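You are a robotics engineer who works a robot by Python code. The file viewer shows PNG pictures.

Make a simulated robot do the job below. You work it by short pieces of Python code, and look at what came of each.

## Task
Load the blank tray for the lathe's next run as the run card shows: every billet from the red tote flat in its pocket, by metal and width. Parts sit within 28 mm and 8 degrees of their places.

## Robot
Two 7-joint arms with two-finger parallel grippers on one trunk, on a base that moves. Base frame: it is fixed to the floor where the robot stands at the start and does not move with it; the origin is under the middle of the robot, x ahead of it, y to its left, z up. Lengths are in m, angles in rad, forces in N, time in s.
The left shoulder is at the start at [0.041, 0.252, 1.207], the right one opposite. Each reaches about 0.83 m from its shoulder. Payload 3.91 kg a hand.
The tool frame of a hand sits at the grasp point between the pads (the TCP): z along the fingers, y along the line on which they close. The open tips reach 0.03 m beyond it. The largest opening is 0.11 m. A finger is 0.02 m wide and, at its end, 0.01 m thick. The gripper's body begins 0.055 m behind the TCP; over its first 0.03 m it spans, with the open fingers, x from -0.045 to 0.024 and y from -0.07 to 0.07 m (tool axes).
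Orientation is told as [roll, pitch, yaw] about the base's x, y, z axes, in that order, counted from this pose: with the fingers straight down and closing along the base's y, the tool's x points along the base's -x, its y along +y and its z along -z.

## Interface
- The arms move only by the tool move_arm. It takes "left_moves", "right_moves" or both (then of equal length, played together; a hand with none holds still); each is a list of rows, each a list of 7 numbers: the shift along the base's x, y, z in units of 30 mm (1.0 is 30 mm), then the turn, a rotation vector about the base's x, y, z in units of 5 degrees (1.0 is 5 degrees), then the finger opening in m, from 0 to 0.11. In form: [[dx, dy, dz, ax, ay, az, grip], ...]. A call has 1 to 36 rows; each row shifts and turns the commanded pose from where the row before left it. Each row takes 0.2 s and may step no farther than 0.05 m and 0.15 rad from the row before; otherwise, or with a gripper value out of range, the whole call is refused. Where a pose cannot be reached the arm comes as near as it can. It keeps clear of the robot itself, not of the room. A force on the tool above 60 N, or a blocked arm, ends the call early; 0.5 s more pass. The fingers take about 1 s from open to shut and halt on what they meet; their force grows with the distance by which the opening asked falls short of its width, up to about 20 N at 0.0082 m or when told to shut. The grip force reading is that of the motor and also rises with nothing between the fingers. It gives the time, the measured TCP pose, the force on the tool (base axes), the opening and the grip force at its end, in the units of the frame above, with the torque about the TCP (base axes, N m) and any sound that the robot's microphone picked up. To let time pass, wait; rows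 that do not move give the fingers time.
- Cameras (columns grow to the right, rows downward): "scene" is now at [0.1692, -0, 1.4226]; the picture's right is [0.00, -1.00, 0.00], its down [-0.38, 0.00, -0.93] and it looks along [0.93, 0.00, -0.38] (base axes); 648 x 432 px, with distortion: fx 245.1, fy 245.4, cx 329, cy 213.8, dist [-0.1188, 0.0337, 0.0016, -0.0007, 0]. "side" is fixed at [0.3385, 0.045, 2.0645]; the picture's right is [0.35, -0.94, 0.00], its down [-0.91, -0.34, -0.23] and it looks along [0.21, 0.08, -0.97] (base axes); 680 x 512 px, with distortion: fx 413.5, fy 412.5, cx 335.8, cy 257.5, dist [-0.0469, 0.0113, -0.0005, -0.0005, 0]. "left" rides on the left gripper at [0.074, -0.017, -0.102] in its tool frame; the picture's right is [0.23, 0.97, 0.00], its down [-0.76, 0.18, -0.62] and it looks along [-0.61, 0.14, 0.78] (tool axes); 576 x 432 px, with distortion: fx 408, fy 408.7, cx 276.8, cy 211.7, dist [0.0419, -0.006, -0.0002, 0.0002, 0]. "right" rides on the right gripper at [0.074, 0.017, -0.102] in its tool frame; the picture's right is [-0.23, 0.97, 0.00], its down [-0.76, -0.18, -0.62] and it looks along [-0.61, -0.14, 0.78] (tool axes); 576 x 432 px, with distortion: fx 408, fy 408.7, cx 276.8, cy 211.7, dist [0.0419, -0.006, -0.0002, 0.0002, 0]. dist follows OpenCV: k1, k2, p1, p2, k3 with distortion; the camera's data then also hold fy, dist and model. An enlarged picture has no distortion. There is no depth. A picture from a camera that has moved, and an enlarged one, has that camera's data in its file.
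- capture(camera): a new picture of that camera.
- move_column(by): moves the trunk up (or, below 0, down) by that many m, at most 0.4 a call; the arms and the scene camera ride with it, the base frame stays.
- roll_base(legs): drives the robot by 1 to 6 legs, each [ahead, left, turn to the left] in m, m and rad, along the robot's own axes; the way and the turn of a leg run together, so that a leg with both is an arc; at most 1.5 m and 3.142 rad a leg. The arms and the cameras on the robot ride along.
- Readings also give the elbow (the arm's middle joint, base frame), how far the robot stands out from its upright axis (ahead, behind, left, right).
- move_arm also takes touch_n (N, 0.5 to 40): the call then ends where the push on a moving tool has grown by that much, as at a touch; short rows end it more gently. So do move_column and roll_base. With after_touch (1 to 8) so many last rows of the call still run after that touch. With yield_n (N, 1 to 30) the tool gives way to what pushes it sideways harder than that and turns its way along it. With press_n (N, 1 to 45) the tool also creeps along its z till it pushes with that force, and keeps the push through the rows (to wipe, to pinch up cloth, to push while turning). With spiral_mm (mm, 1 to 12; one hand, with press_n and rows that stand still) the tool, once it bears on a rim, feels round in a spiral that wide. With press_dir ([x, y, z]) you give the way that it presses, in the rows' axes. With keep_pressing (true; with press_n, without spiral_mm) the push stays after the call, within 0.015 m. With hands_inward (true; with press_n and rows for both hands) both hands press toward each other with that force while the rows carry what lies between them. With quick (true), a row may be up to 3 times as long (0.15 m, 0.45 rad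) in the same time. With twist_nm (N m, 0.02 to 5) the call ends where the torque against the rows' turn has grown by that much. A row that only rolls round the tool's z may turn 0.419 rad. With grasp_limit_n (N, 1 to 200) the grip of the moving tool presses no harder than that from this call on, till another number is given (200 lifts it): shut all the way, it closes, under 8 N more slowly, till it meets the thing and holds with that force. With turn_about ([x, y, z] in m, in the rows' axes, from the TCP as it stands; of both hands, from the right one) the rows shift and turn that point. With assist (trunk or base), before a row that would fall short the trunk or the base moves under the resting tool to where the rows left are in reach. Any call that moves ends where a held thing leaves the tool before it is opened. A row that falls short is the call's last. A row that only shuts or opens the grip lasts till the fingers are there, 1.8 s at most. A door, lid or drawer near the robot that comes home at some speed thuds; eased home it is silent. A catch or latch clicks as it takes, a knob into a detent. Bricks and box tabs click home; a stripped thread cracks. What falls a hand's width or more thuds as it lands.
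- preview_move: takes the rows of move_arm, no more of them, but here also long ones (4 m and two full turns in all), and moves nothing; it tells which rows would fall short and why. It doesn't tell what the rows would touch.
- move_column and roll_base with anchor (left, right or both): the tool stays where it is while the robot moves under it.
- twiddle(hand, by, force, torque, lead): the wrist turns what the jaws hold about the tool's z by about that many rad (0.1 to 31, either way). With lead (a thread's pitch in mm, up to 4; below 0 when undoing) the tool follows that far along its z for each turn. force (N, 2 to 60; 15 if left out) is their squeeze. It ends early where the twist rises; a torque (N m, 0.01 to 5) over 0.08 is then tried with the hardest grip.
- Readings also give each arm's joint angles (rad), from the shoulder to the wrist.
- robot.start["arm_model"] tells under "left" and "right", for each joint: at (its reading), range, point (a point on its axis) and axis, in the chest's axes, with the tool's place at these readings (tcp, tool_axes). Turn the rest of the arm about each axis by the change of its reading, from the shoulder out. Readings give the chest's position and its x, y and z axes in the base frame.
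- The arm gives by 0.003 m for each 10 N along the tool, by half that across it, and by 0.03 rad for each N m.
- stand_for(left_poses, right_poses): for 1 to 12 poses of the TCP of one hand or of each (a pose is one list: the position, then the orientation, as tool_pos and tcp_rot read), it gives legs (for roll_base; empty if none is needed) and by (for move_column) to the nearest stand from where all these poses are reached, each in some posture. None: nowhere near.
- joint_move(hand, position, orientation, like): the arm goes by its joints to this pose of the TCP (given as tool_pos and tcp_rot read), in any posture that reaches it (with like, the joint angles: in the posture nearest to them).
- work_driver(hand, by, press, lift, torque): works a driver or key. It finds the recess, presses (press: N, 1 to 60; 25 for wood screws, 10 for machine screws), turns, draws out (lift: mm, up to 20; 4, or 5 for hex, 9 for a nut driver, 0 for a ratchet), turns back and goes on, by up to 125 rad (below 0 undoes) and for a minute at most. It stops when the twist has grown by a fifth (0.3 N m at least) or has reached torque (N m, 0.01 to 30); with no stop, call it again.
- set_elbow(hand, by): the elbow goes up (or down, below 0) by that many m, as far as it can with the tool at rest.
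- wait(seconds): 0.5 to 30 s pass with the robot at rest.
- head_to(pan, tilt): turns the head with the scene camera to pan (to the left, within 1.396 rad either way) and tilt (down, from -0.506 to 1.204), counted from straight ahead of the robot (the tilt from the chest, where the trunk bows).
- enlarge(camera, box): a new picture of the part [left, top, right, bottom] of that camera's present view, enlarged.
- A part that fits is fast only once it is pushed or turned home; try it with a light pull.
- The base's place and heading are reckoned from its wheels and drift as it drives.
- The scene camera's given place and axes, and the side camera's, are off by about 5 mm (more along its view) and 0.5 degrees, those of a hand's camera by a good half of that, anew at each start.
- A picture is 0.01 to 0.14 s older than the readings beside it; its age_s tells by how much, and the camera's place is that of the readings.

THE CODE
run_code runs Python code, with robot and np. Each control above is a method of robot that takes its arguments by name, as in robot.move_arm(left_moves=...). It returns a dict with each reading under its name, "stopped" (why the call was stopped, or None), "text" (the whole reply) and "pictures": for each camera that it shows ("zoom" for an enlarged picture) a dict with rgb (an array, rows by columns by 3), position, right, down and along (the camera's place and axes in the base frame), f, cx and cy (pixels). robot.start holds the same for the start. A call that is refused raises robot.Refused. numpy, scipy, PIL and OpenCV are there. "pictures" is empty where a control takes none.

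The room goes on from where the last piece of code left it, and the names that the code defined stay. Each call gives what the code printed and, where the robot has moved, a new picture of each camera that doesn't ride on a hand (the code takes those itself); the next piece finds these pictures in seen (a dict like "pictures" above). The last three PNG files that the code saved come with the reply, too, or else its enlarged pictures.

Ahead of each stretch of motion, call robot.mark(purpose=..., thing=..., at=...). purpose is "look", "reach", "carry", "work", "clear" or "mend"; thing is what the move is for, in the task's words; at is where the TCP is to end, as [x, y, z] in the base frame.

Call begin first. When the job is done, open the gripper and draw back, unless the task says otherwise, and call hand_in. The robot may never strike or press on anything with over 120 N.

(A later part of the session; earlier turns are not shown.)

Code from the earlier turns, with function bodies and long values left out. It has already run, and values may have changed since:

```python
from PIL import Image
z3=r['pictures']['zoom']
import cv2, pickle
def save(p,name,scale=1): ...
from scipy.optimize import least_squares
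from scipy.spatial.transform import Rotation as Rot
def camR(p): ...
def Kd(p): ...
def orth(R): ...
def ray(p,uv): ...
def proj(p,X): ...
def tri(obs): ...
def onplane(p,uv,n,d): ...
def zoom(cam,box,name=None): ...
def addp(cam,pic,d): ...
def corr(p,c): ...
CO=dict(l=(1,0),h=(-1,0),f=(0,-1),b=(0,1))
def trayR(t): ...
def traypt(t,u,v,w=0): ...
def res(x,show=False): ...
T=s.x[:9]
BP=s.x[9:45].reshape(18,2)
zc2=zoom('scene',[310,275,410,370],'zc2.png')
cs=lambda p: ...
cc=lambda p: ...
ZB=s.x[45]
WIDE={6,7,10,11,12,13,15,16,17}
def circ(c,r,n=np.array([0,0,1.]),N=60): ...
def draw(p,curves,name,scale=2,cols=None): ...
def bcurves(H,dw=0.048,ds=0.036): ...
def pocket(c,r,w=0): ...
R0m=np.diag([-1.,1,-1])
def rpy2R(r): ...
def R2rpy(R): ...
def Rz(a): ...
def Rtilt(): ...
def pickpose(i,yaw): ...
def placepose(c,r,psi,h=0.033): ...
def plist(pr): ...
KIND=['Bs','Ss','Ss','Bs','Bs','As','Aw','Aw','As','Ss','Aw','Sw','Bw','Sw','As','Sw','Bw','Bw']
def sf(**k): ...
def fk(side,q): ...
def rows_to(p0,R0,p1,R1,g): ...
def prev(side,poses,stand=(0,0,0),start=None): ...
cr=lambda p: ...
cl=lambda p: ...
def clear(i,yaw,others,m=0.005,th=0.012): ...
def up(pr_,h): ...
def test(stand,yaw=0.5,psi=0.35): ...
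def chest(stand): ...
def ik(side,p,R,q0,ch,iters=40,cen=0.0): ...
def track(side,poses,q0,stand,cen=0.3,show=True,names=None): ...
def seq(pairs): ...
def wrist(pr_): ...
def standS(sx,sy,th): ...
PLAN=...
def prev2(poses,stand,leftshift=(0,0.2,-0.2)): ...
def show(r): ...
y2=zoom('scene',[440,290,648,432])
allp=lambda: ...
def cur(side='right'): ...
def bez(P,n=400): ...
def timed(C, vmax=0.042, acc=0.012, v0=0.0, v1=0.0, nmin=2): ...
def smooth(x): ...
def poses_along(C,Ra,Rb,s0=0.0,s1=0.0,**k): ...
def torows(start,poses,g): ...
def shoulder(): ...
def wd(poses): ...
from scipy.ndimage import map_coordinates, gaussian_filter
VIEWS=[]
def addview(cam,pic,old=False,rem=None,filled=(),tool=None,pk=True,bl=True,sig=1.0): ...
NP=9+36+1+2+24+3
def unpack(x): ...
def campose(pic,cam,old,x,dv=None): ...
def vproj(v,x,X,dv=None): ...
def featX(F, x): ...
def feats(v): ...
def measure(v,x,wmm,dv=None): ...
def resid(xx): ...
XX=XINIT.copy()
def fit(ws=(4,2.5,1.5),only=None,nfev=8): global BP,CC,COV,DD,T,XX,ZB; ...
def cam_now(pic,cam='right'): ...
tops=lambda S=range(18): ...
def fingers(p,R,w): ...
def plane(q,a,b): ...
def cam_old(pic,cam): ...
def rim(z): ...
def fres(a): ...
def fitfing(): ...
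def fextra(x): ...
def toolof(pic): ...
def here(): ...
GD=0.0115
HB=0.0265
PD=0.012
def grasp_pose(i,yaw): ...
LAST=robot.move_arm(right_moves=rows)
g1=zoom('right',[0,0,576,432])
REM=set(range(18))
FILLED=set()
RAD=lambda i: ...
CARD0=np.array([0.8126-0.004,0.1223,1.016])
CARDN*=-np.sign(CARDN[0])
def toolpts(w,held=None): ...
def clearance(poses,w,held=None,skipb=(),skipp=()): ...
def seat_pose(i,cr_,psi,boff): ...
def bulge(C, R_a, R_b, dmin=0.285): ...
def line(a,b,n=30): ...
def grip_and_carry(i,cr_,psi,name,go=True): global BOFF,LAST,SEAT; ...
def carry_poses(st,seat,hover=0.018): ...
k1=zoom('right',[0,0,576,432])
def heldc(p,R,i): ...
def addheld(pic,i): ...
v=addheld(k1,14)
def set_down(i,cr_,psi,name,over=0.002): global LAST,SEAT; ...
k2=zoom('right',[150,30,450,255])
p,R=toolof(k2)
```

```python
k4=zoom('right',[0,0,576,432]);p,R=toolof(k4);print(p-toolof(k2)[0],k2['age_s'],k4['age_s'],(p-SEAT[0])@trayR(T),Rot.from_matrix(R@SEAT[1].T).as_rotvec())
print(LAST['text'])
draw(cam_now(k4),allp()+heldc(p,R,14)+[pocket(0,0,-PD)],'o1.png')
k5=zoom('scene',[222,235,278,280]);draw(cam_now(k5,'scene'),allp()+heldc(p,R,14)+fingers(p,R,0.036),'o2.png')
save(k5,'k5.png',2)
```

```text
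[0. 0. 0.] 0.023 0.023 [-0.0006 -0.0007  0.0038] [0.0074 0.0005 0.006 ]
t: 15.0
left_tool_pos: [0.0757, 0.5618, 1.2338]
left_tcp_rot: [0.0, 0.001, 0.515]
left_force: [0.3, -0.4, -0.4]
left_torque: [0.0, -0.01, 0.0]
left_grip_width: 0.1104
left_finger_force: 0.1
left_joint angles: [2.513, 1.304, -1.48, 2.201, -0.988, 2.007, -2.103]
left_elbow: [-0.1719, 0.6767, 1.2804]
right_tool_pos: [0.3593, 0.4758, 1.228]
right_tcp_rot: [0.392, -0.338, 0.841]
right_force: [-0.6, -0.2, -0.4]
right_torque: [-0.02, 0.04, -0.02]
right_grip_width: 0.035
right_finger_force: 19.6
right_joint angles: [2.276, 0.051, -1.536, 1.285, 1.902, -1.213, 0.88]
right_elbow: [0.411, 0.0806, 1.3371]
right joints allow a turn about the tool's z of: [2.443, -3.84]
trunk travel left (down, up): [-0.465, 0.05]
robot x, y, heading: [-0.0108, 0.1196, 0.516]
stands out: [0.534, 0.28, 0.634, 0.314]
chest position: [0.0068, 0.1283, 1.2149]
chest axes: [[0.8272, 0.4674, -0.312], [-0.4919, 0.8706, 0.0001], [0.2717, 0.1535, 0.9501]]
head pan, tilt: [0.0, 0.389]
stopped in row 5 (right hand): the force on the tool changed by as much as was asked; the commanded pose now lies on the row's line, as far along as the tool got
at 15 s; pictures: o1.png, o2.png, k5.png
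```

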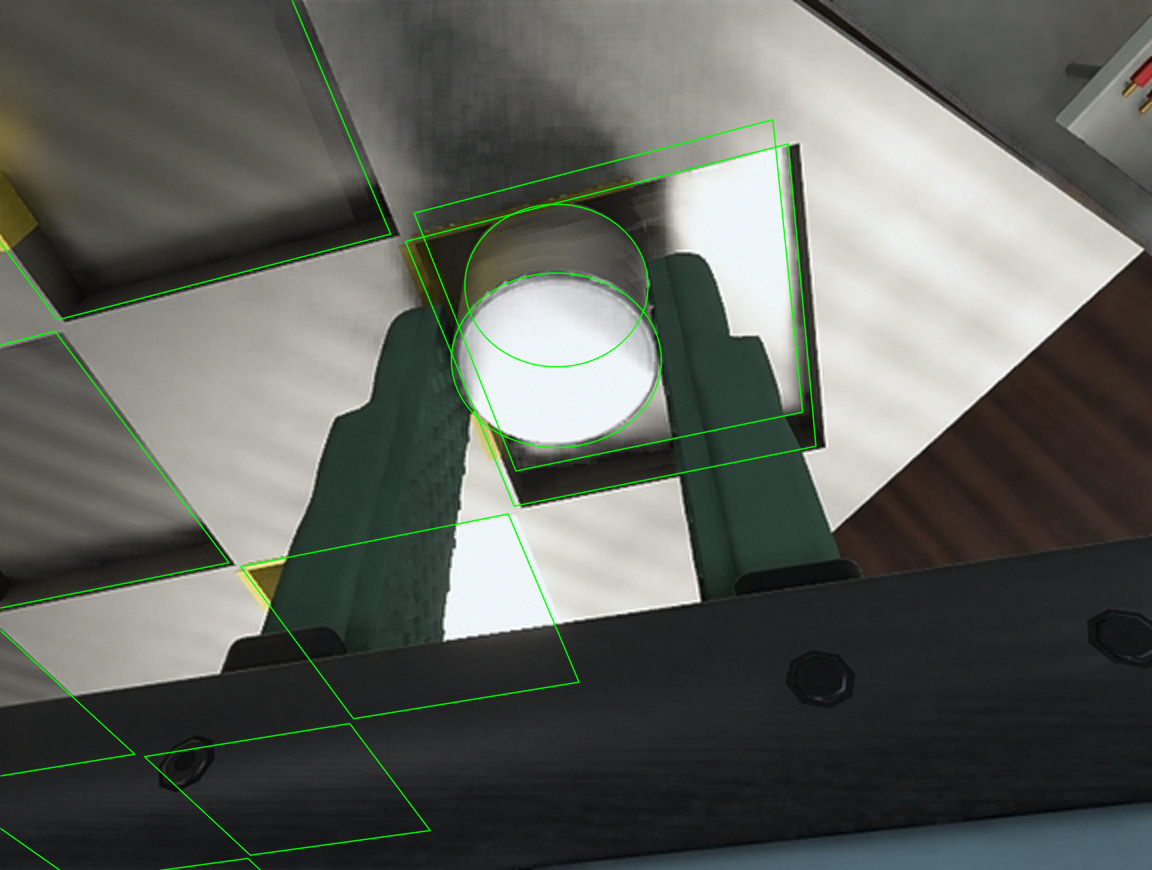

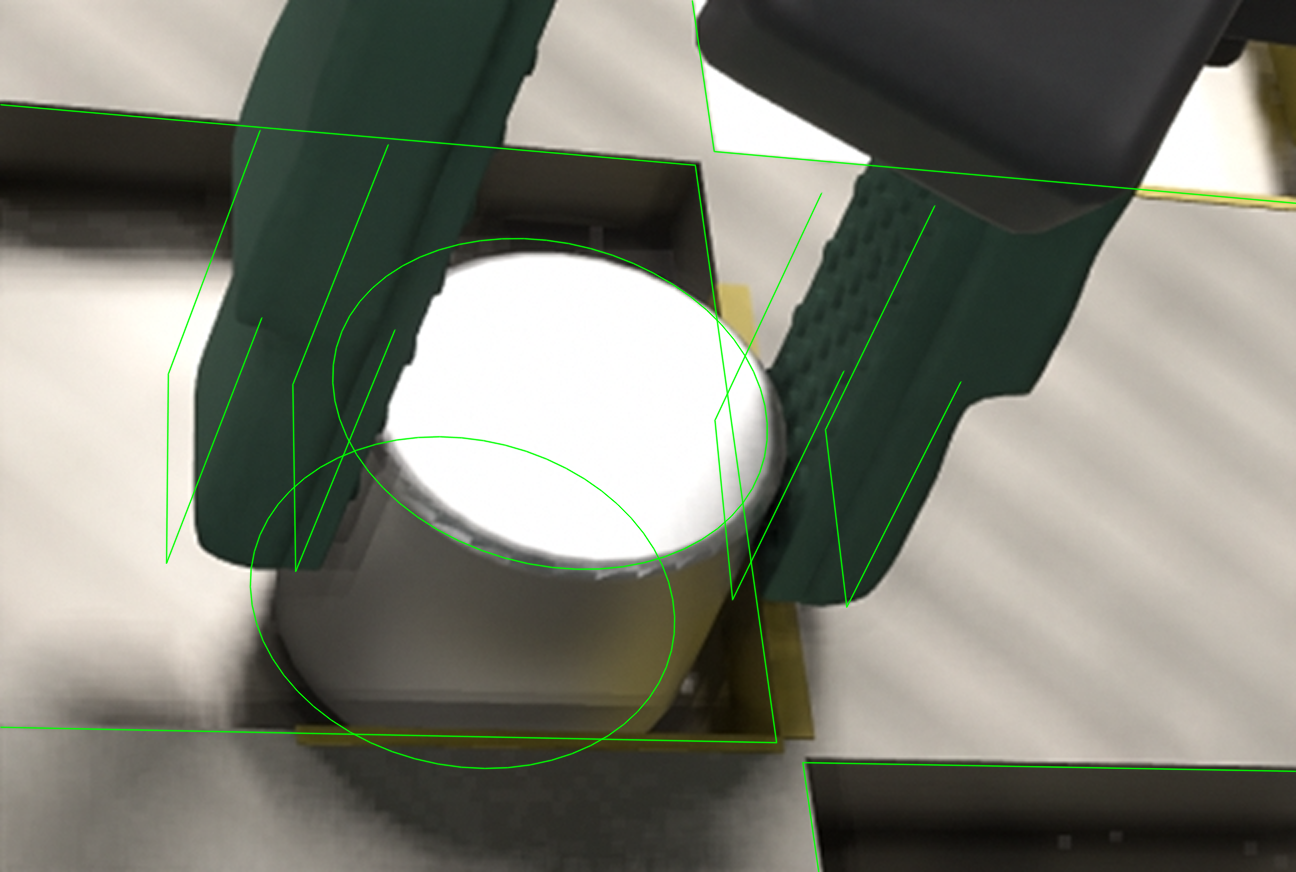

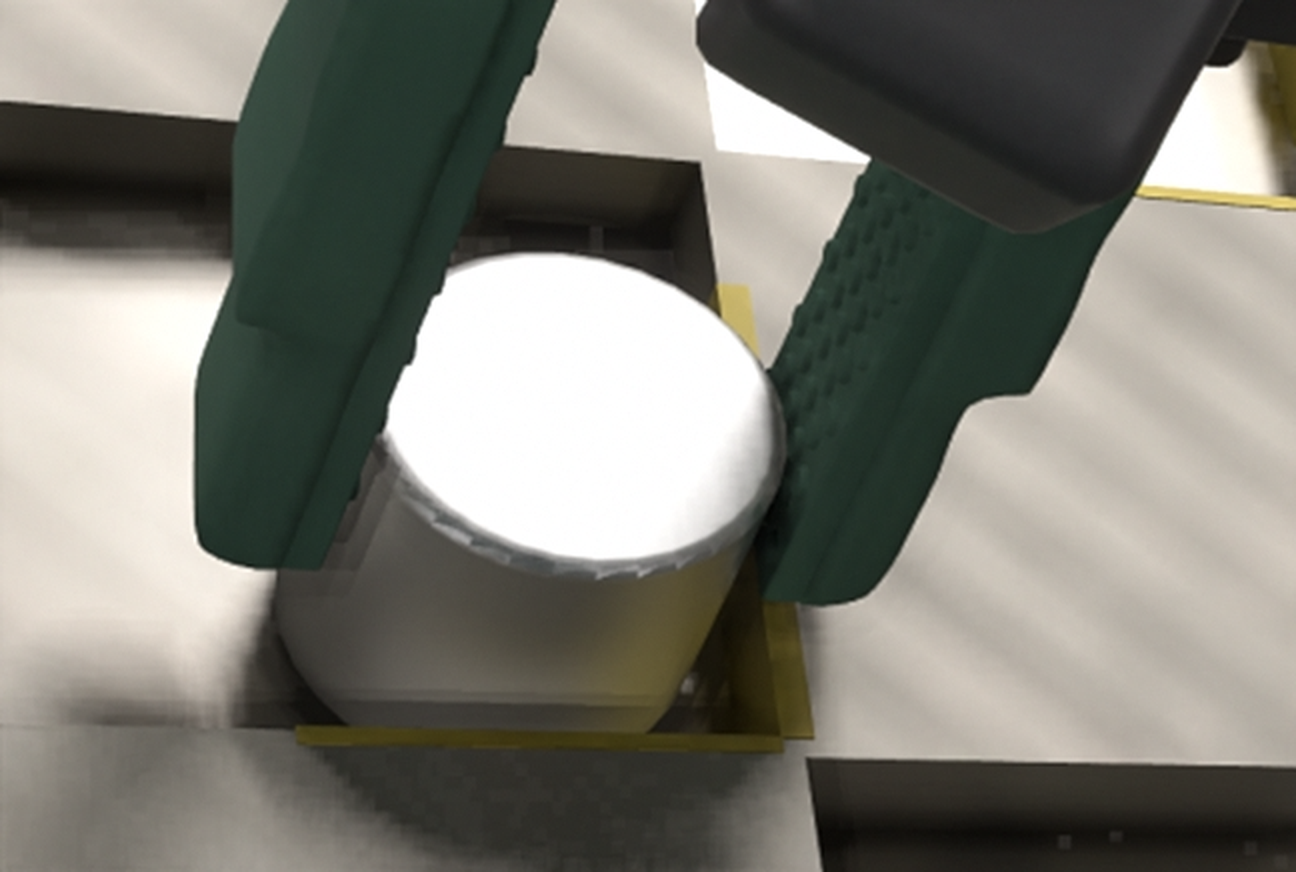

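```python
def locate(pic,held=None,ws=(3.5,2.5,1.5,1.0),verbose=False):
    # true tool pose from one hand picture against the fixed model
    v=addheld(pic,held) if held is not None else addview('right',pic,rem=REM,filled=FILLED)
    VIEWS.pop();x=XX[:NP];dv=np.zeros(6)
    for w in ws:
        measure(v,x,w,dv);F,e,n,z=v['E'];X=featX(F,x)
        def f(d):
            r_=((vproj(v,x,X,d)[0]-e)*n).sum(1)/0.8
            return np.r_[np.sign(r_)*np.sqrt(np.log1p(r_**2)),d/np.array([.002]*3+[.005]*3)]
        s=least_squares(f,dv,x_scale=[.001]*3+[.005]*3);dv=s.x
    p0,R0=campose(pic,'right',False,x);p1,R1=campose(pic,'right',False,x,dv);p,R=toolof(pic);Q=R1.T@R0
    q=dict(pic);q['position']=p1;q['right'],q['down'],q['along']=R1
    if verbose: print('n',len(F),'med',np.median(np.abs(s.fun[:-6])).round(2),'sd',np.sqrt(np.diag(np.linalg.inv(s.jac.T@s.jac))))
    return p1+Q@(p-p0),Q@R,q
for pic in (k1,k4):
    p1,R1,q=locate(pic,14,verbose=True);p,R=toolof(pic)
    print('true-rep uvn',(1000*(p1-p)@trayR(T)).round(1),Rot.from_matrix(R1@R.T).as_rotvec(),'billet bottom uvn',(1000*(p1+R1@BOFF-T[:3])@trayR(T)).round(1),'tip n',1000*(p1+R1[:,2]*0.0295-T[:3])@trayR(T)[:,2])
draw(q,allp()+[pocket(c,r,-PD) for c in(0,1) for r in(0,1)],'o1.png')
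print(BOFF,k4['position']-k1['position'])
# held billet's top circle in the tool frame
def heldfit(pic,i,c0):
    p,R=toolof(pic);q=cam_now(pic);im=gaussian_filter(pic['rgb'].astype(float),(0.7,0.7,0));c=np.array(c0,float);th=np.linspace(0,2*np.pi,48,endpoint=False);rr=DD[0 if i in WIDE else 1]/2
    X=lambda c,r:(c+np.c_[r*np.cos(th),r*np.sin(th),0*th])@R.T+p
    for w in(0.002,0.001):
        a=proj(q,X(c,rr-w));b=proj(q,X(c,rr+w));s_=np.linspace(0,1,41);Pq=a[:,None]+(b-a)[:,None]*s_[None,:,None]
        prof=np.stack([map_coordinates(im[...,k],[Pq[...,1],Pq[...,0]],order=1) for k in range(3)],-1);g=np.linalg.norm(prof[:,2:]-prof[:,:-2],axis=-1)
        e=Pq[np.arange(48),np.argmax(g,1)+1];n=(b-a)/np.linalg.norm(b-a,axis=1,keepdims=True)
        c=least_squares(lambda c:((proj(q,X(c,rr))-e)*n).sum(1),c,loss='cauchy',x_scale=0.001).x
    return c
print(heldfit(k2,14,BOFF-[0,0,HB]),BOFF-[0,0,HB])
```

```text
n 38 med 0.15 sd [0.0006 0.0005 0.0003 0.0027 0.0028 0.0017]
true-rep uvn [0.3 0.3 0.3] [0.0019 0.0014 0.0018] billet bottom uvn [19.   2.2  7.2] tip n 22.009629213881315
n 39 med 0.14 sd [0.0004 0.0004 0.0002 0.0025 0.0023 0.0014]
true-rep uvn [ 1.4  1.1 -0.6] [-0.0003  0.0026 -0.0008] billet bottom uvn [18.5  0.1 -8.8] tip n 6.08386751231561
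[-0.0001  0.      0.0444] [-0.0025  0.0066 -0.0133]
[-0.0042 -0.0008  0.0237] [-0.0001  0.      0.0179]
at 15 s; pictures: o1.png
```

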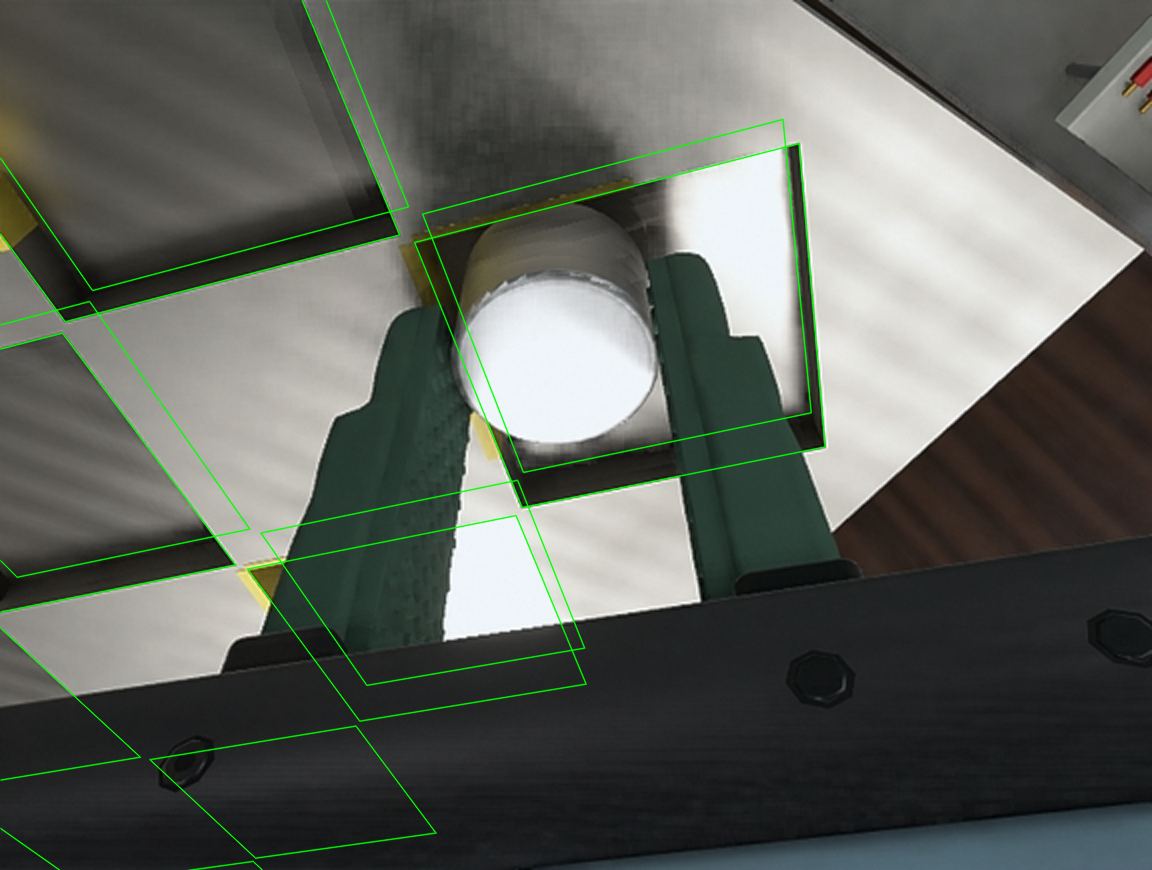

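```python
def release(i,name,extra=0.011):
    global LAST
    robot.mark(purpose='clear',thing=name,at=[float(v) for v in here()[0]])
    LAST=robot.move_arm(right_moves=[[0,0,0,0,0,0,2*RAD(i)+extra]])
    print('open',LAST['stopped'],LAST['right_grip_width'],LAST['right_force'],[l for l in LAST['text'].split('\n') if 'sound' in l or 'heard' in l])
release(14,'slim aluminium billet');FILLED.add((0,0))
k6=zoom('right',[150,30,450,255]);k7=zoom('scene',[222,235,278,280]);save(k7,'k7.png',2)
p1,R1,q=locate(k4,14)
q6=dict(k6);q6.update({k:q[k] for k in('position','right','down','along')})
print(toolof(k6)[0]-toolof(k4)[0])
def seated(i,c,r,hs=(HB-PD,)): return [circ(traypt(T,c*T[6]+T[8]-np.sqrt(2)*RAD(i),r*T[7],h),DD[0 if i in WIDE else 1]/2,trayR(T)[:,2]) for h in hs]
draw(q6,allp()+seated(14,0,0),'o1.png');draw(cam_now(k7,'scene'),allp()+seated(14,0,0),'o2.png')
```

```text
open None 0.0472 [0.2, -0.1, 0.2] []
[-0.      0.0001 -0.    ]
at 16 s; pictures: scene, side, k7.png, o1.png, o2.png
```

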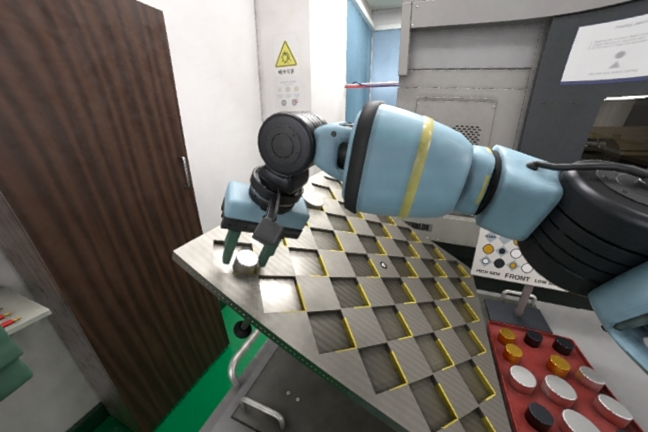

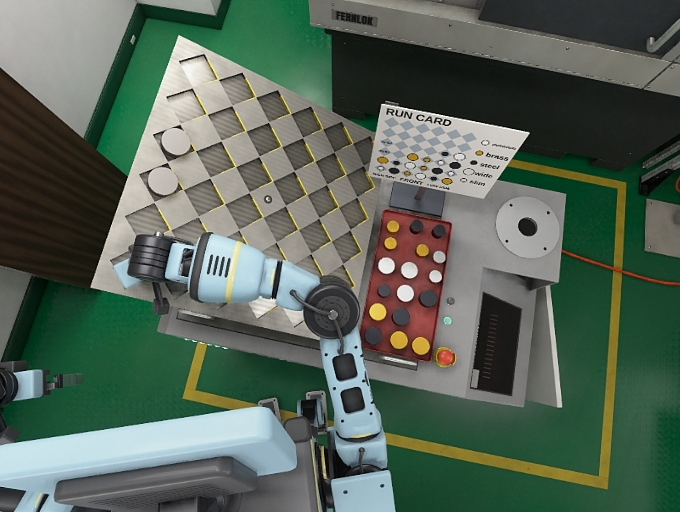

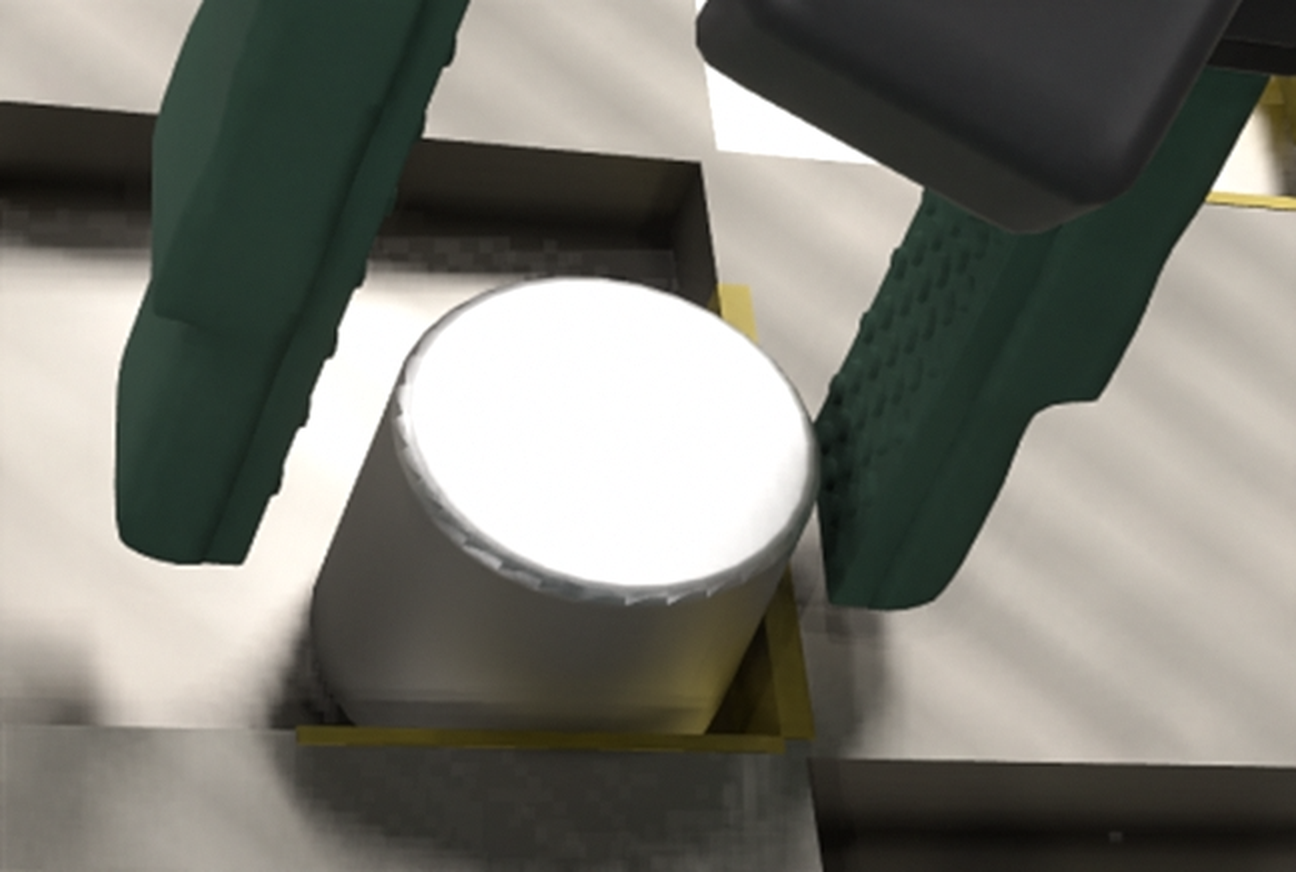

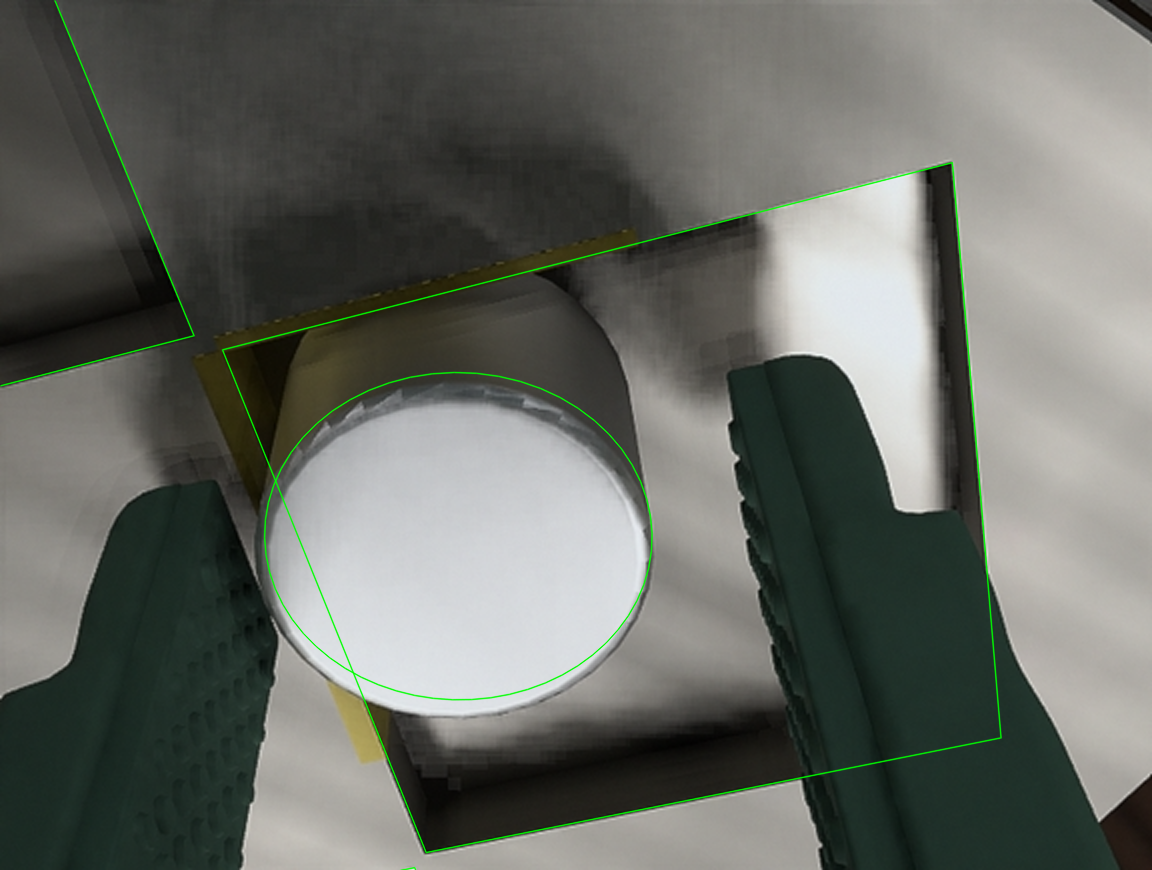

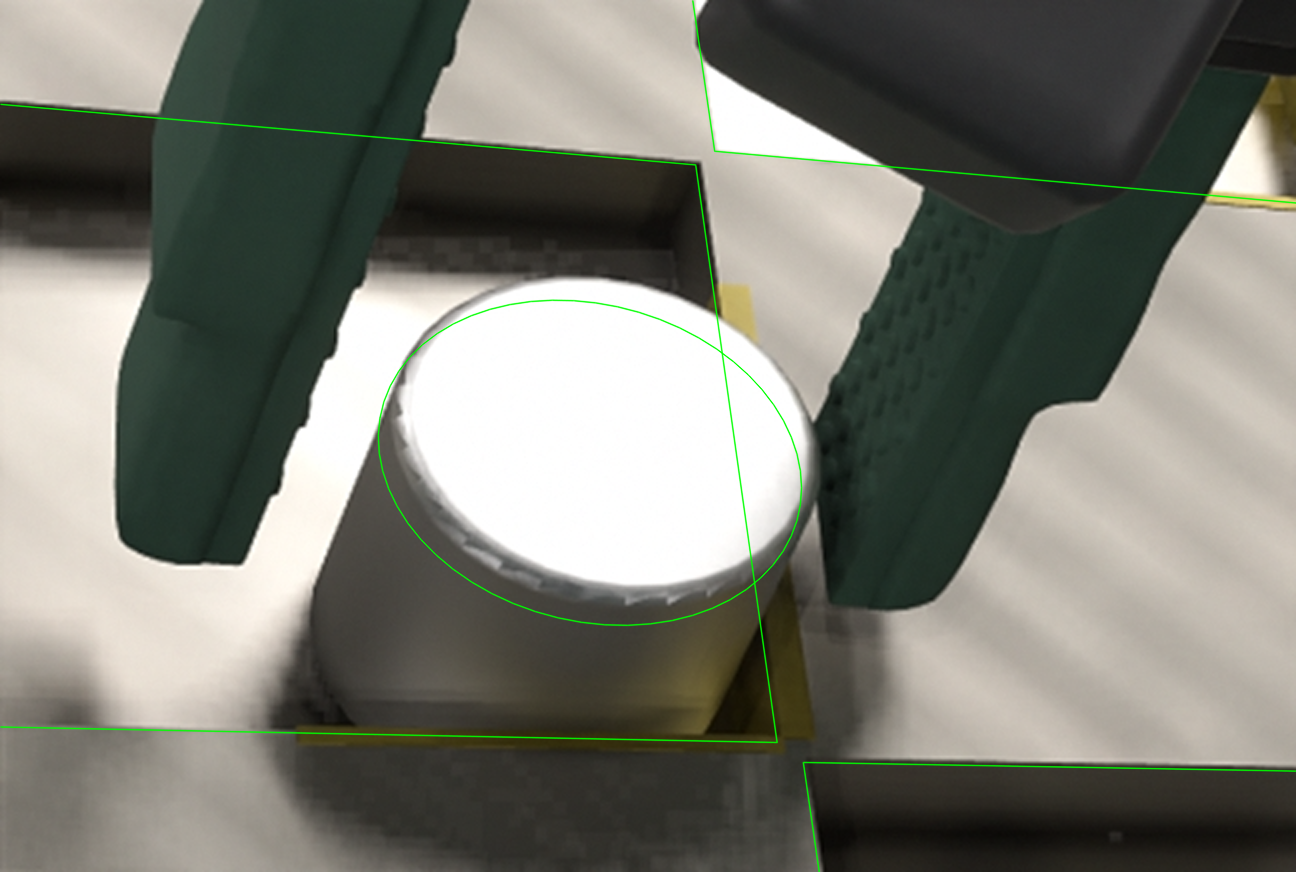

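```python
PD=0.0092
def ridge(pic,a,b,w=5):
    # brightest red line between two points
    im=gaussian_filter(pic['rgb'][...,0].astype(float)-0.5*pic['rgb'][...,1],0.7);a=np.array(a,float);b=np.array(b,float);t=(b-a)/np.linalg.norm(b-a);n=np.array([-t[1],t[0]]);P=[]
    for f in np.linspace(0,1,25):
        o=np.linspace(-w,w,81);q=a+(b-a)*f+o[:,None]*n;g=map_coordinates(im,[q[:,1],q[:,0]],order=1);P.append(o[np.argmax(np.abs(np.gradient(g)))])
    k=np.polyfit(np.linspace(0,1,25),P,1);return a+n*k[1],b+n*(k[0]+k[1])
a,b=ridge(zc2,(140,75),(375,54),3);n1,d1=plane(cam_old(zc2,'scene'),a,b)
a,b=ridge(z3,(285,44),(440,73),3);n2,d2=plane(cam_old(z3,'side'),a,b)
a,b=ridge(y2,(170,94),(405,153),3);n3,d3=plane(cam_now(y2,'scene'),a,b)
for y in (0.0,-0.1): print(np.linalg.solve(np.array([n1,n2,[0,1,0]]),[d1,d2,y]),np.linalg.solve(np.array([n3,n2,[0,1,0]]),[d3,d2,y]),ZB)
GD=0.0125
def reach_poses(st,gp):
    n=trayR(T)[:,2];a=st[0]+n*0.02;b=gp[0]+[0,0,0.028];D=np.linalg.norm(b-a)
    C=bez([a,a+n*(0.04+0.05*D),b+[0,0,0.035+0.06*D],b]);C=bulge(C,st[1],gp[1])
    C=np.r_[line(st[0],a)[:-1],C,line(b,gp[0])[1:]]
    return poses_along(C,st[1],gp[1],0.025,0.045,vmax=0.046,acc=0.011)
YAW={16:54,15:40,1:12,3:25,6:57,12:51,10:54,4:52,0:12,9:35,13:35,5:25,2:10,17:45,8:35,11:35,7:25}
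PSI={(0,1):45,(1,0):40,(1,1):30,(2,0):30,(2,1):40,(2,2):35,(3,0):42,(3,1):35,(3,2):15,(4,0):27,(4,1):27,(4,2):15,(4,3):5,(5,0):35,(5,1):25,(5,2):22,(5,3):5}
NAME={'As':'slim aluminium billet','Aw':'wide aluminium billet','Bs':'slim brass billet','Bw':'wide brass billet','Ss':'slim steel billet','Sw':'wide steel billet'}
# dry run of the whole plan: least clearances to billets, tray, seated billets, card
R_,F_=set(REM),set(FILLED);st=here();prevp=(0,0)
for i,cr_ in PLAN[1:]:
    gp=grasp_pose(i,np.radians(YAW[i]));ps=reach_poses(st,gp);c1=clearance(ps,2*RAD(i)+0.011,None,skipb=[i],skipp=[prevp])
    c0=clearance(ps[2:],2*RAD(i)+0.011,None)[:,2].min()
    seat=seat_pose(i,cr_,np.radians(PSI[cr_]),np.array([0,0,0.0305-GD+HB]));ps2=carry_poses(gp,seat);c2=clearance(ps2,2*RAD(i),i,skipb=[i])
    print(i,cr_,len(ps),wd(ps),c1[:,0].min(),c1[2:,1].min(),c0,c1[:,3].min(),'|',len(ps2),wd(ps2+[seat]),c2[:,0].min(),c2[:-3,1].min(),c2[:,2].min(),c2[:,3].min())
    REM.discard(i);FILLED.add(cr_);st=seat;prevp=cr_
REM,FILLED=R_,F_
```

```text
[0.7857 0.     0.9047] [0.7854 0.     0.9055] 0.9207091985548308
[ 0.7999 -0.1     0.9046] [ 0.7999 -0.1     0.9047] 0.9207091985548308
16 (0, 1) 21 (np.float64(0.283), np.float64(0.549)) 11 44 28 276 | 20 (np.float64(0.285), np.float64(0.614)) 11 43 34 277
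15 (1, 0) 19 (np.float64(0.275), np.float64(0.614)) 23 19 27 315 | 17 (np.float64(0.274), np.float64(0.477)) 19 23 28 332
1 (1, 1) 20 (np.float64(0.452), np.float64(0.613)) 12 44 27 24 | 19 (np.float64(0.511), np.float64(0.613)) 18 41 37 25
3 (2, 0) 17 (np.float64(0.497), np.float64(0.544)) 22 23 27 81 | 16 (np.float64(0.395), np.float64(0.543)) 16 27 37 81
6 (2, 1) 15 (np.float64(0.392), np.float64(0.478)) 14 24 27 127 | 15 (np.float64(0.454), np.float64(0.48)) 15 26 28 127
12 (2, 2) 15 (np.float64(0.34), np.float64(0.48)) 10 22 26 258 | 15 (np.float64(0.343), np.float64(0.563)) 12 26 41 199
10 (3, 0) 16 (np.float64(0.411), np.float64(0.563)) 10 45 28 174 | 14 (np.float64(0.34), np.float64(0.416)) 11 43 29 193
4 (3, 1) 16 (np.float64(0.343), np.float64(0.55)) 10 45 28 64 | 15 (np.float64(0.426), np.float64(0.549)) 12 42 38 64
0 (3, 2) 14 (np.float64(0.427), np.float64(0.594)) 80 23 26 40 | 12 (np.float64(0.518), np.float64(0.593)) 86 27 37 41
9 (4, 0) 13 (np.float64(0.404), np.float64(0.519)) 32 30 26 163 | 11 (np.float64(0.302), np.float64(0.407)) 36 34 37 208
13 (4, 1) 12 (np.float64(0.302), np.float64(0.353)) 28 43 26 269 | 12 (np.float64(0.346), np.float64(0.401)) 33 43 24 230
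5 (4, 2) 14 (np.float64(0.4), np.float64(0.551)) 26 45 28 92 | 13 (np.float64(0.494), np.float64(0.55)) 22 46 37 92
2 (4, 3) 13 (np.float64(0.495), np.float64(0.623)) 100 47 30 24 | 13 (np.float64(0.591), np.float64(0.623)) 100 44 47 25
17 (5, 0) 16 (np.float64(0.305), np.float64(0.593)) 70 44 27 53 | 11 (np.float64(0.293), np.float64(0.309)) 83 46 26 313
8 (5, 1) 13 (np.float64(0.294), np.float64(0.495)) 16 43 26 140 | 11 (np.float64(0.393), np.float64(0.494)) 19 48 37 140
11 (5, 2) 11 (np.float64(0.393), np.float64(0.432)) 54 45 28 203 | 11 (np.float64(0.428), np.float64(0.492)) 43 47 24 128
7 (5, 3) 13 (np.float64(0.477), np.float64(0.491)) 1000 29 12 125 | 12 (np.float64(0.479), np.float64(0.589)) 1000 38 25 47
at 16 s; pictures: none, as the robot has not moved
```

```python
GD=0.0135
def look(held=None):
    pic=zoom('right',[0,0,576,432]);p1,R1,q=locate(pic,held);p,R=toolof(pic);d=p1-p
    if np.linalg.norm(d)>0.005 or np.linalg.norm(Rot.from_matrix(R1@R.T).as_rotvec())>0.015:
        print('locate far off',d);p1,R1,q=p,R,cam_now(pic)
    return (p1,R1),pic,q
def reach(i):
    global LAST,TRUE,PIC,Q
    st,_,_=look();gp=grasp_pose(i,np.radians(YAW[i]));ps=reach_poses(st,gp);w=2*RAD(i)+0.011
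    w0=LAST['right_grip_width'];g=[round(w0,4) if k<3 else w for k in range(len(ps))] if abs(w-w0)>0.003 else GOPEN
    if abs(w-w0)>0.003: g[:3]=[GOPEN]*3
    rows=torows(st,ps,g);pv=robot.preview_move(right_moves=rows)['text'];assert 'every row' in pv,pv
    robot.mark(purpose='reach',thing=NAME[KIND[i]]+' in the red tote',at=[float(v) for v in gp[0]])
    LAST=robot.move_arm(right_moves=rows);TRUE,PIC,Q=look()
    print('reach',i,len(rows),LAST['stopped'],'err mm',(1000*(TRUE[0]-gp[0])).round(1),'read',(1000*(toolof(PIC)[0]-gp[0])).round(1),'rot',Rot.from_matrix(TRUE[1]@gp[1].T).as_rotvec().round(3),LAST['right_force'],LAST['right_grip_width'],LAST['right_joint angles'])
    assert LAST['stopped'] is None and np.linalg.norm(TRUE[0]-gp[0])<0.005 and np.linalg.norm(LAST['right_force'])<3
GOPEN=0.047
reach(16)
draw(Q,tops(REM)+fingers(*TRUE,0.0586),'o1.png')
```

```text
reach 16 21 None err mm [-0.2  1.6 -0.4] read [-0.8  1.4 -0.3] rot [-0.009  0.    -0.004] [-0.5, 0.4, 0.2] 0.0591 [1.892, 1.693, -1.89, 2.391, 1.33, -1.361, 0.298]
at 20 s; pictures: scene, side, o1.png
```

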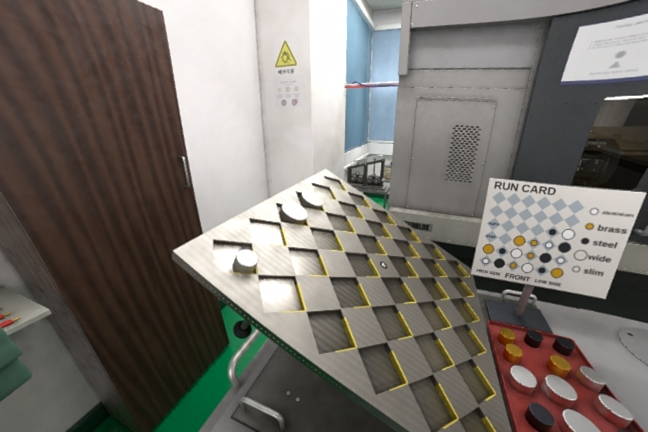

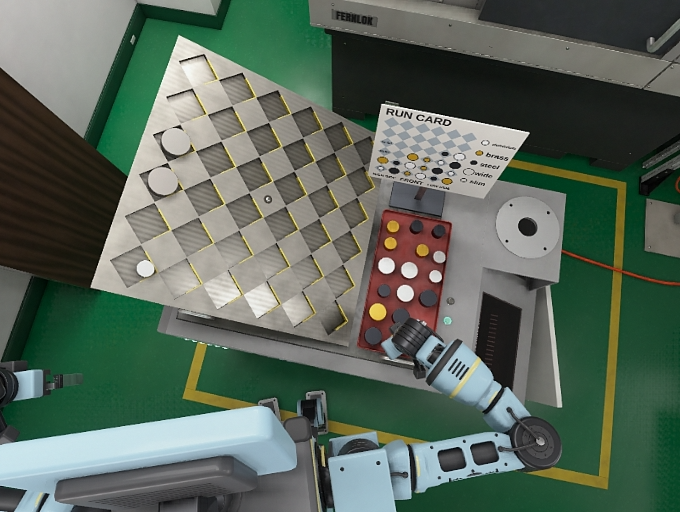

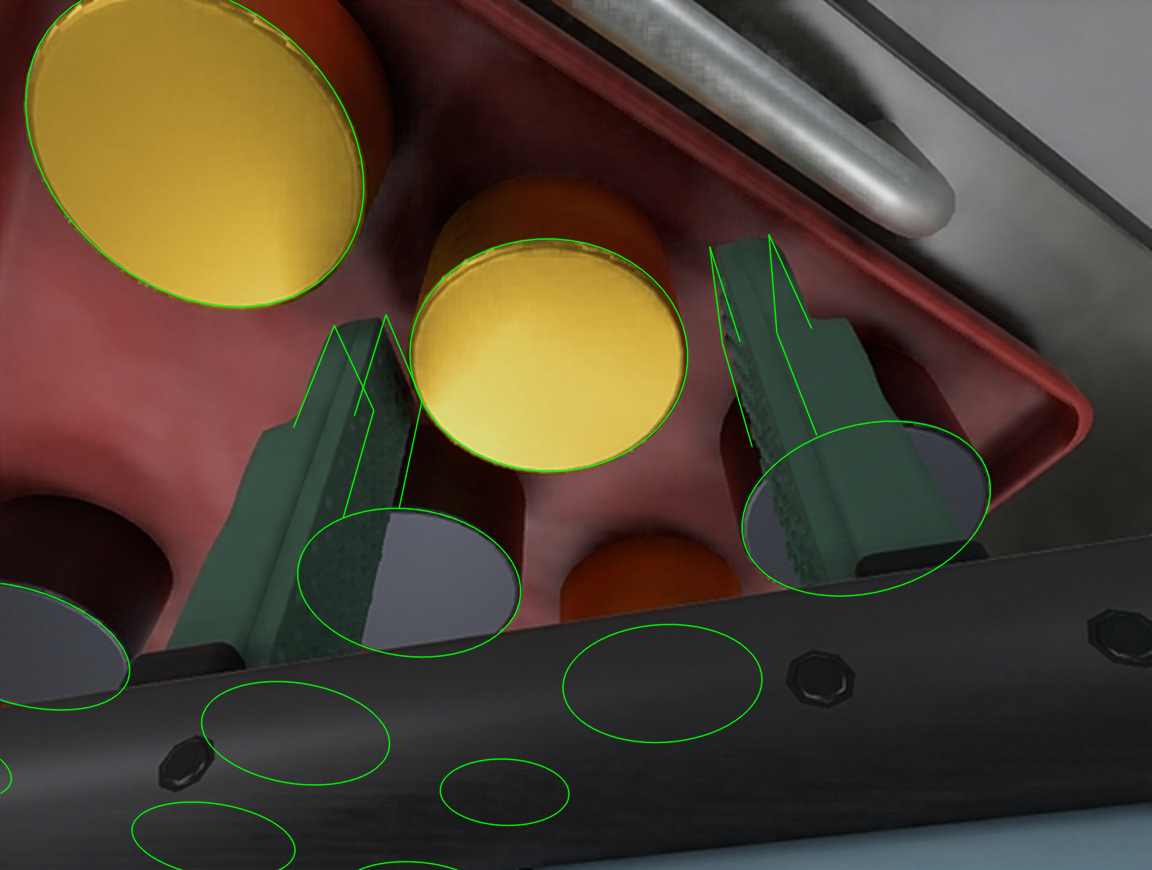

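```python
def grip_carry(i,cr_):
    global LAST,BOFF,SEAT,TRUE,PIC,Q,F0
    name=NAME[KIND[i]];psi=np.radians(PSI[cr_]);st=TRUE;tgt=np.r_[BP[i],ZB-GD+0.0305];d=tgt-st[0];w=2*RAD(i)
    bo=st[1].T@(np.r_[BP[i],ZB-HB]-st[0])
    if abs(bo[0])<0.003 and abs(bo[1])<0.0025 and abs(d[2])<0.0018: d=d*0
    st2=(st[0]+d,st[1]);BOFF=st[1].T@(np.r_[BP[i],ZB-HB]-st2[0]);BOFF[1]=0;SEAT=seat_pose(i,cr_,psi,BOFF)
    ps=carry_poses(st2,SEAT);crow=torows(st2,ps,w-0.011)
    rows=([rows_to(*st,*st2,w+0.004)] if d.any() else [])+[[0,0,0,0,0,0,w-0.011]]
    pv=robot.preview_move(right_moves=rows+crow)['text'];assert 'every row' in pv,pv
    robot.mark(purpose='reach',thing=name+' in the red tote',at=[float(v) for v in st2[0]])
    LAST=robot.move_arm(right_moves=rows)
    print('grip',LAST['right_grip_width'],LAST['right_finger_force'],'boff',(1000*BOFF).round(1),'corr',d.any(),LAST['right_force'],LAST['stopped'])
    assert LAST['stopped'] is None and abs(LAST['right_grip_width']-(w-0.001))<0.0025 and LAST['right_finger_force']>15,'grip'
    robot.mark(purpose='carry',thing=name+' to its pocket',at=[float(v) for v in SEAT[0]])
    LAST=robot.move_arm(right_moves=crow);REM.discard(i);TRUE,PIC,Q=look(i)
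    print('carried',len(ps),LAST['stopped'],LAST['right_grip_width'],LAST['right_force'],'err uvn',(1000*(TRUE[0]-ps[-1][0])@trayR(T)).round(1),'read',(1000*(toolof(PIC)[0]-ps[-1][0])@trayR(T)).round(1),'rot',Rot.from_matrix(TRUE[1]@SEAT[1].T).as_rotvec().round(3),LAST['right_joint angles'])
    assert LAST['stopped'] is None and abs(LAST['right_grip_width']-(w-0.001))<0.0025,'carry'
grip_carry(16,(0,1))
draw(Q,allp()+heldc(*TRUE,16),'o1.png')
```

```text
grip 0.0473 20.1 boff [ 0.8  0.  43.1] corr False [0.3, -1.5, 0.8] None
carried 20 None 0.0473 [0.9, -0.4, -4.3] err uvn [ 1.2 -0.8  1.6] read [2.  0.9 0.5] rot [ 0.003 -0.001 -0.   ] [2.232, -0.047, -1.497, 0.813, 1.941, -1.356, 0.485]
at 25 s; pictures: scene, side, o1.png
```

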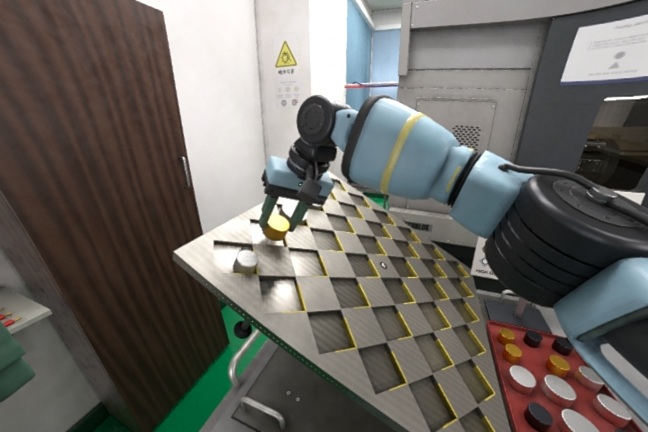

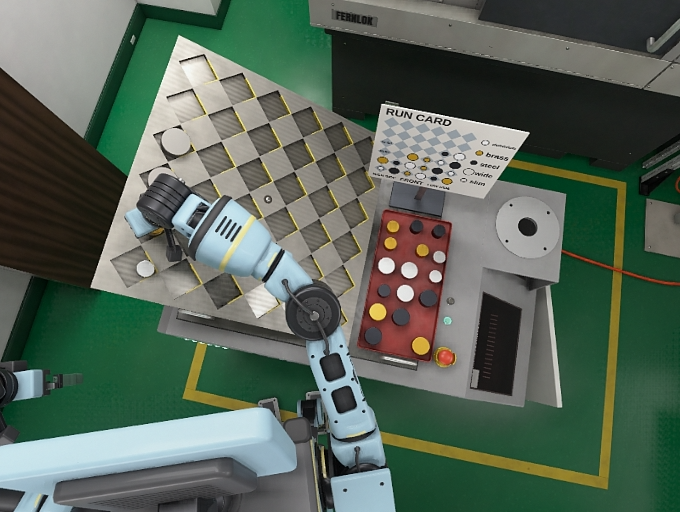

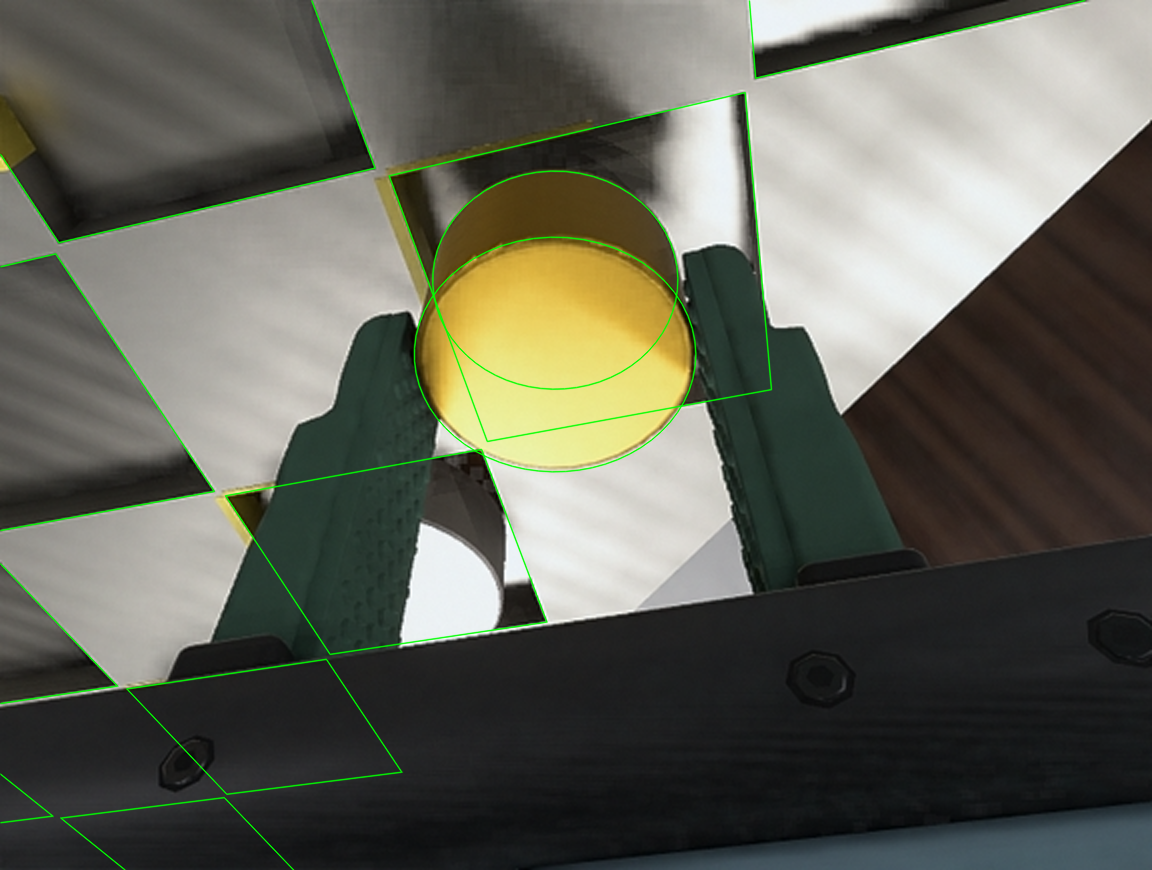

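```python
def feats(v):
    F=[];F2=[]
    if v['pk']:
      for c in range(6):
        for r in range(5):
            spec=[('h','f',(.15,.3,.5,.7,.85)),('h','b',(.15,.3,.5,.7,.85)),('f','l',(.12,.25)),('b','l',(.1,.17))]
            if (c,r) in v['filled']:
                if c==0 and r>1: continue
                spec=[('h','f',(.1,.2,.3)),('h','b',(.1,.2,.3))]
            for a,b,fr in spec:
                A=np.array(CO[a],float);Bq=np.array(CO[b],float)
                for f in fr: F.append([0,c,r,*(A+(Bq-A)*f)]);F2.append([0,c,r,*(A+(Bq-A)*(f+0.01))])
    if v['bl']:
      for i in v['rem']:
        for th in np.linspace(0,2*np.pi,24,endpoint=False):
            F.append([1,i,i in WIDE,np.cos(th),np.sin(th)]);F2.append([1,i,i in WIDE,np.cos(th+.01),np.sin(th+.01)])
    return np.array(F,float),np.array(F2,float)
def place(i,cr_):
    global LAST,TRUE,PIC,Q,GOPEN
    name=NAME[KIND[i]];n=trayR(T)[:,2];st=TRUE;w=2*RAD(i)
    h0=(st[0]-SEAT[0])@n;lat=st[0]-SEAT[0]-n*h0;assert np.linalg.norm(lat)<0.005 and h0>0.0135,(lat,h0)
    hs=[h0-0.004,(h0-0.004+0.005)/2,0.005,0.0022,0.0006,-0.0006,-0.0018,-0.003]
    ps=[(SEAT[0]+n*h+lat*(0.2 if k==0 else 0),SEAT[1]) for k,h in enumerate(hs)]
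    f0=np.array(LAST['right_force'])
    robot.mark(purpose='carry',thing=name+' into its pocket',at=[float(v) for v in SEAT[0]])
    LAST=robot.move_arm(right_moves=torows(st,ps,w-0.011),touch_n=3.0);TRUE,PIC,Q=look(i)
    du=(TRUE[0]-SEAT[0])@trayR(T)
    print('set',(LAST['stopped'] or 'no touch')[:17],'| uvn mm',(1000*du).round(1),'dF uvn',((np.array(LAST['right_force'])-f0)@trayR(T)).round(1),LAST['right_grip_width'])
    assert LAST['stopped'] and 'changed by as much' in LAST['stopped'] and abs(du[2])<0.0035 and np.linalg.norm(du[:2])<0.004,'seat'
    GOPEN=w+0.011
    robot.mark(purpose='clear',thing=name,at=[float(v) for v in TRUE[0]])
    LAST=robot.move_arm(right_moves=[[0,0,0,0,0,0,GOPEN]]);FILLED.add(cr_)
    print('open',LAST['stopped'],LAST['right_grip_width'],LAST['right_force'],[k for k in LAST if 'sound' in k])
    TRUE,PIC,Q=look(i)
    SHOTS.append(overlay(Q,seated(i,*cr_)+[pocket(*cr_)]))
def overlay(p,curves):
    im=p['rgb'].copy()
    for cu in curves: cv2.polylines(im,[np.round(proj(p,cu)*16).astype(np.int32)],False,(0,255,0),1,cv2.LINE_AA,4)
    return im[20:290,130:450]
def sheet(name='o1.png'):
    global SHOTS
    if SHOTS: Image.fromarray(np.concatenate(SHOTS,1)).save(name)
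    SHOTS=[]
SHOTS=[]
place(16,(0,1));sheet()
```

```text
set stopped in row 7  | uvn mm [0.1 0.4 1. ] dF uvn [-0.1 -1.5  1.6] 0.0473
open None 0.0584 [-0.5, -0.3, 0.1] []
at 28 s; pictures: scene, side, o1.png
```

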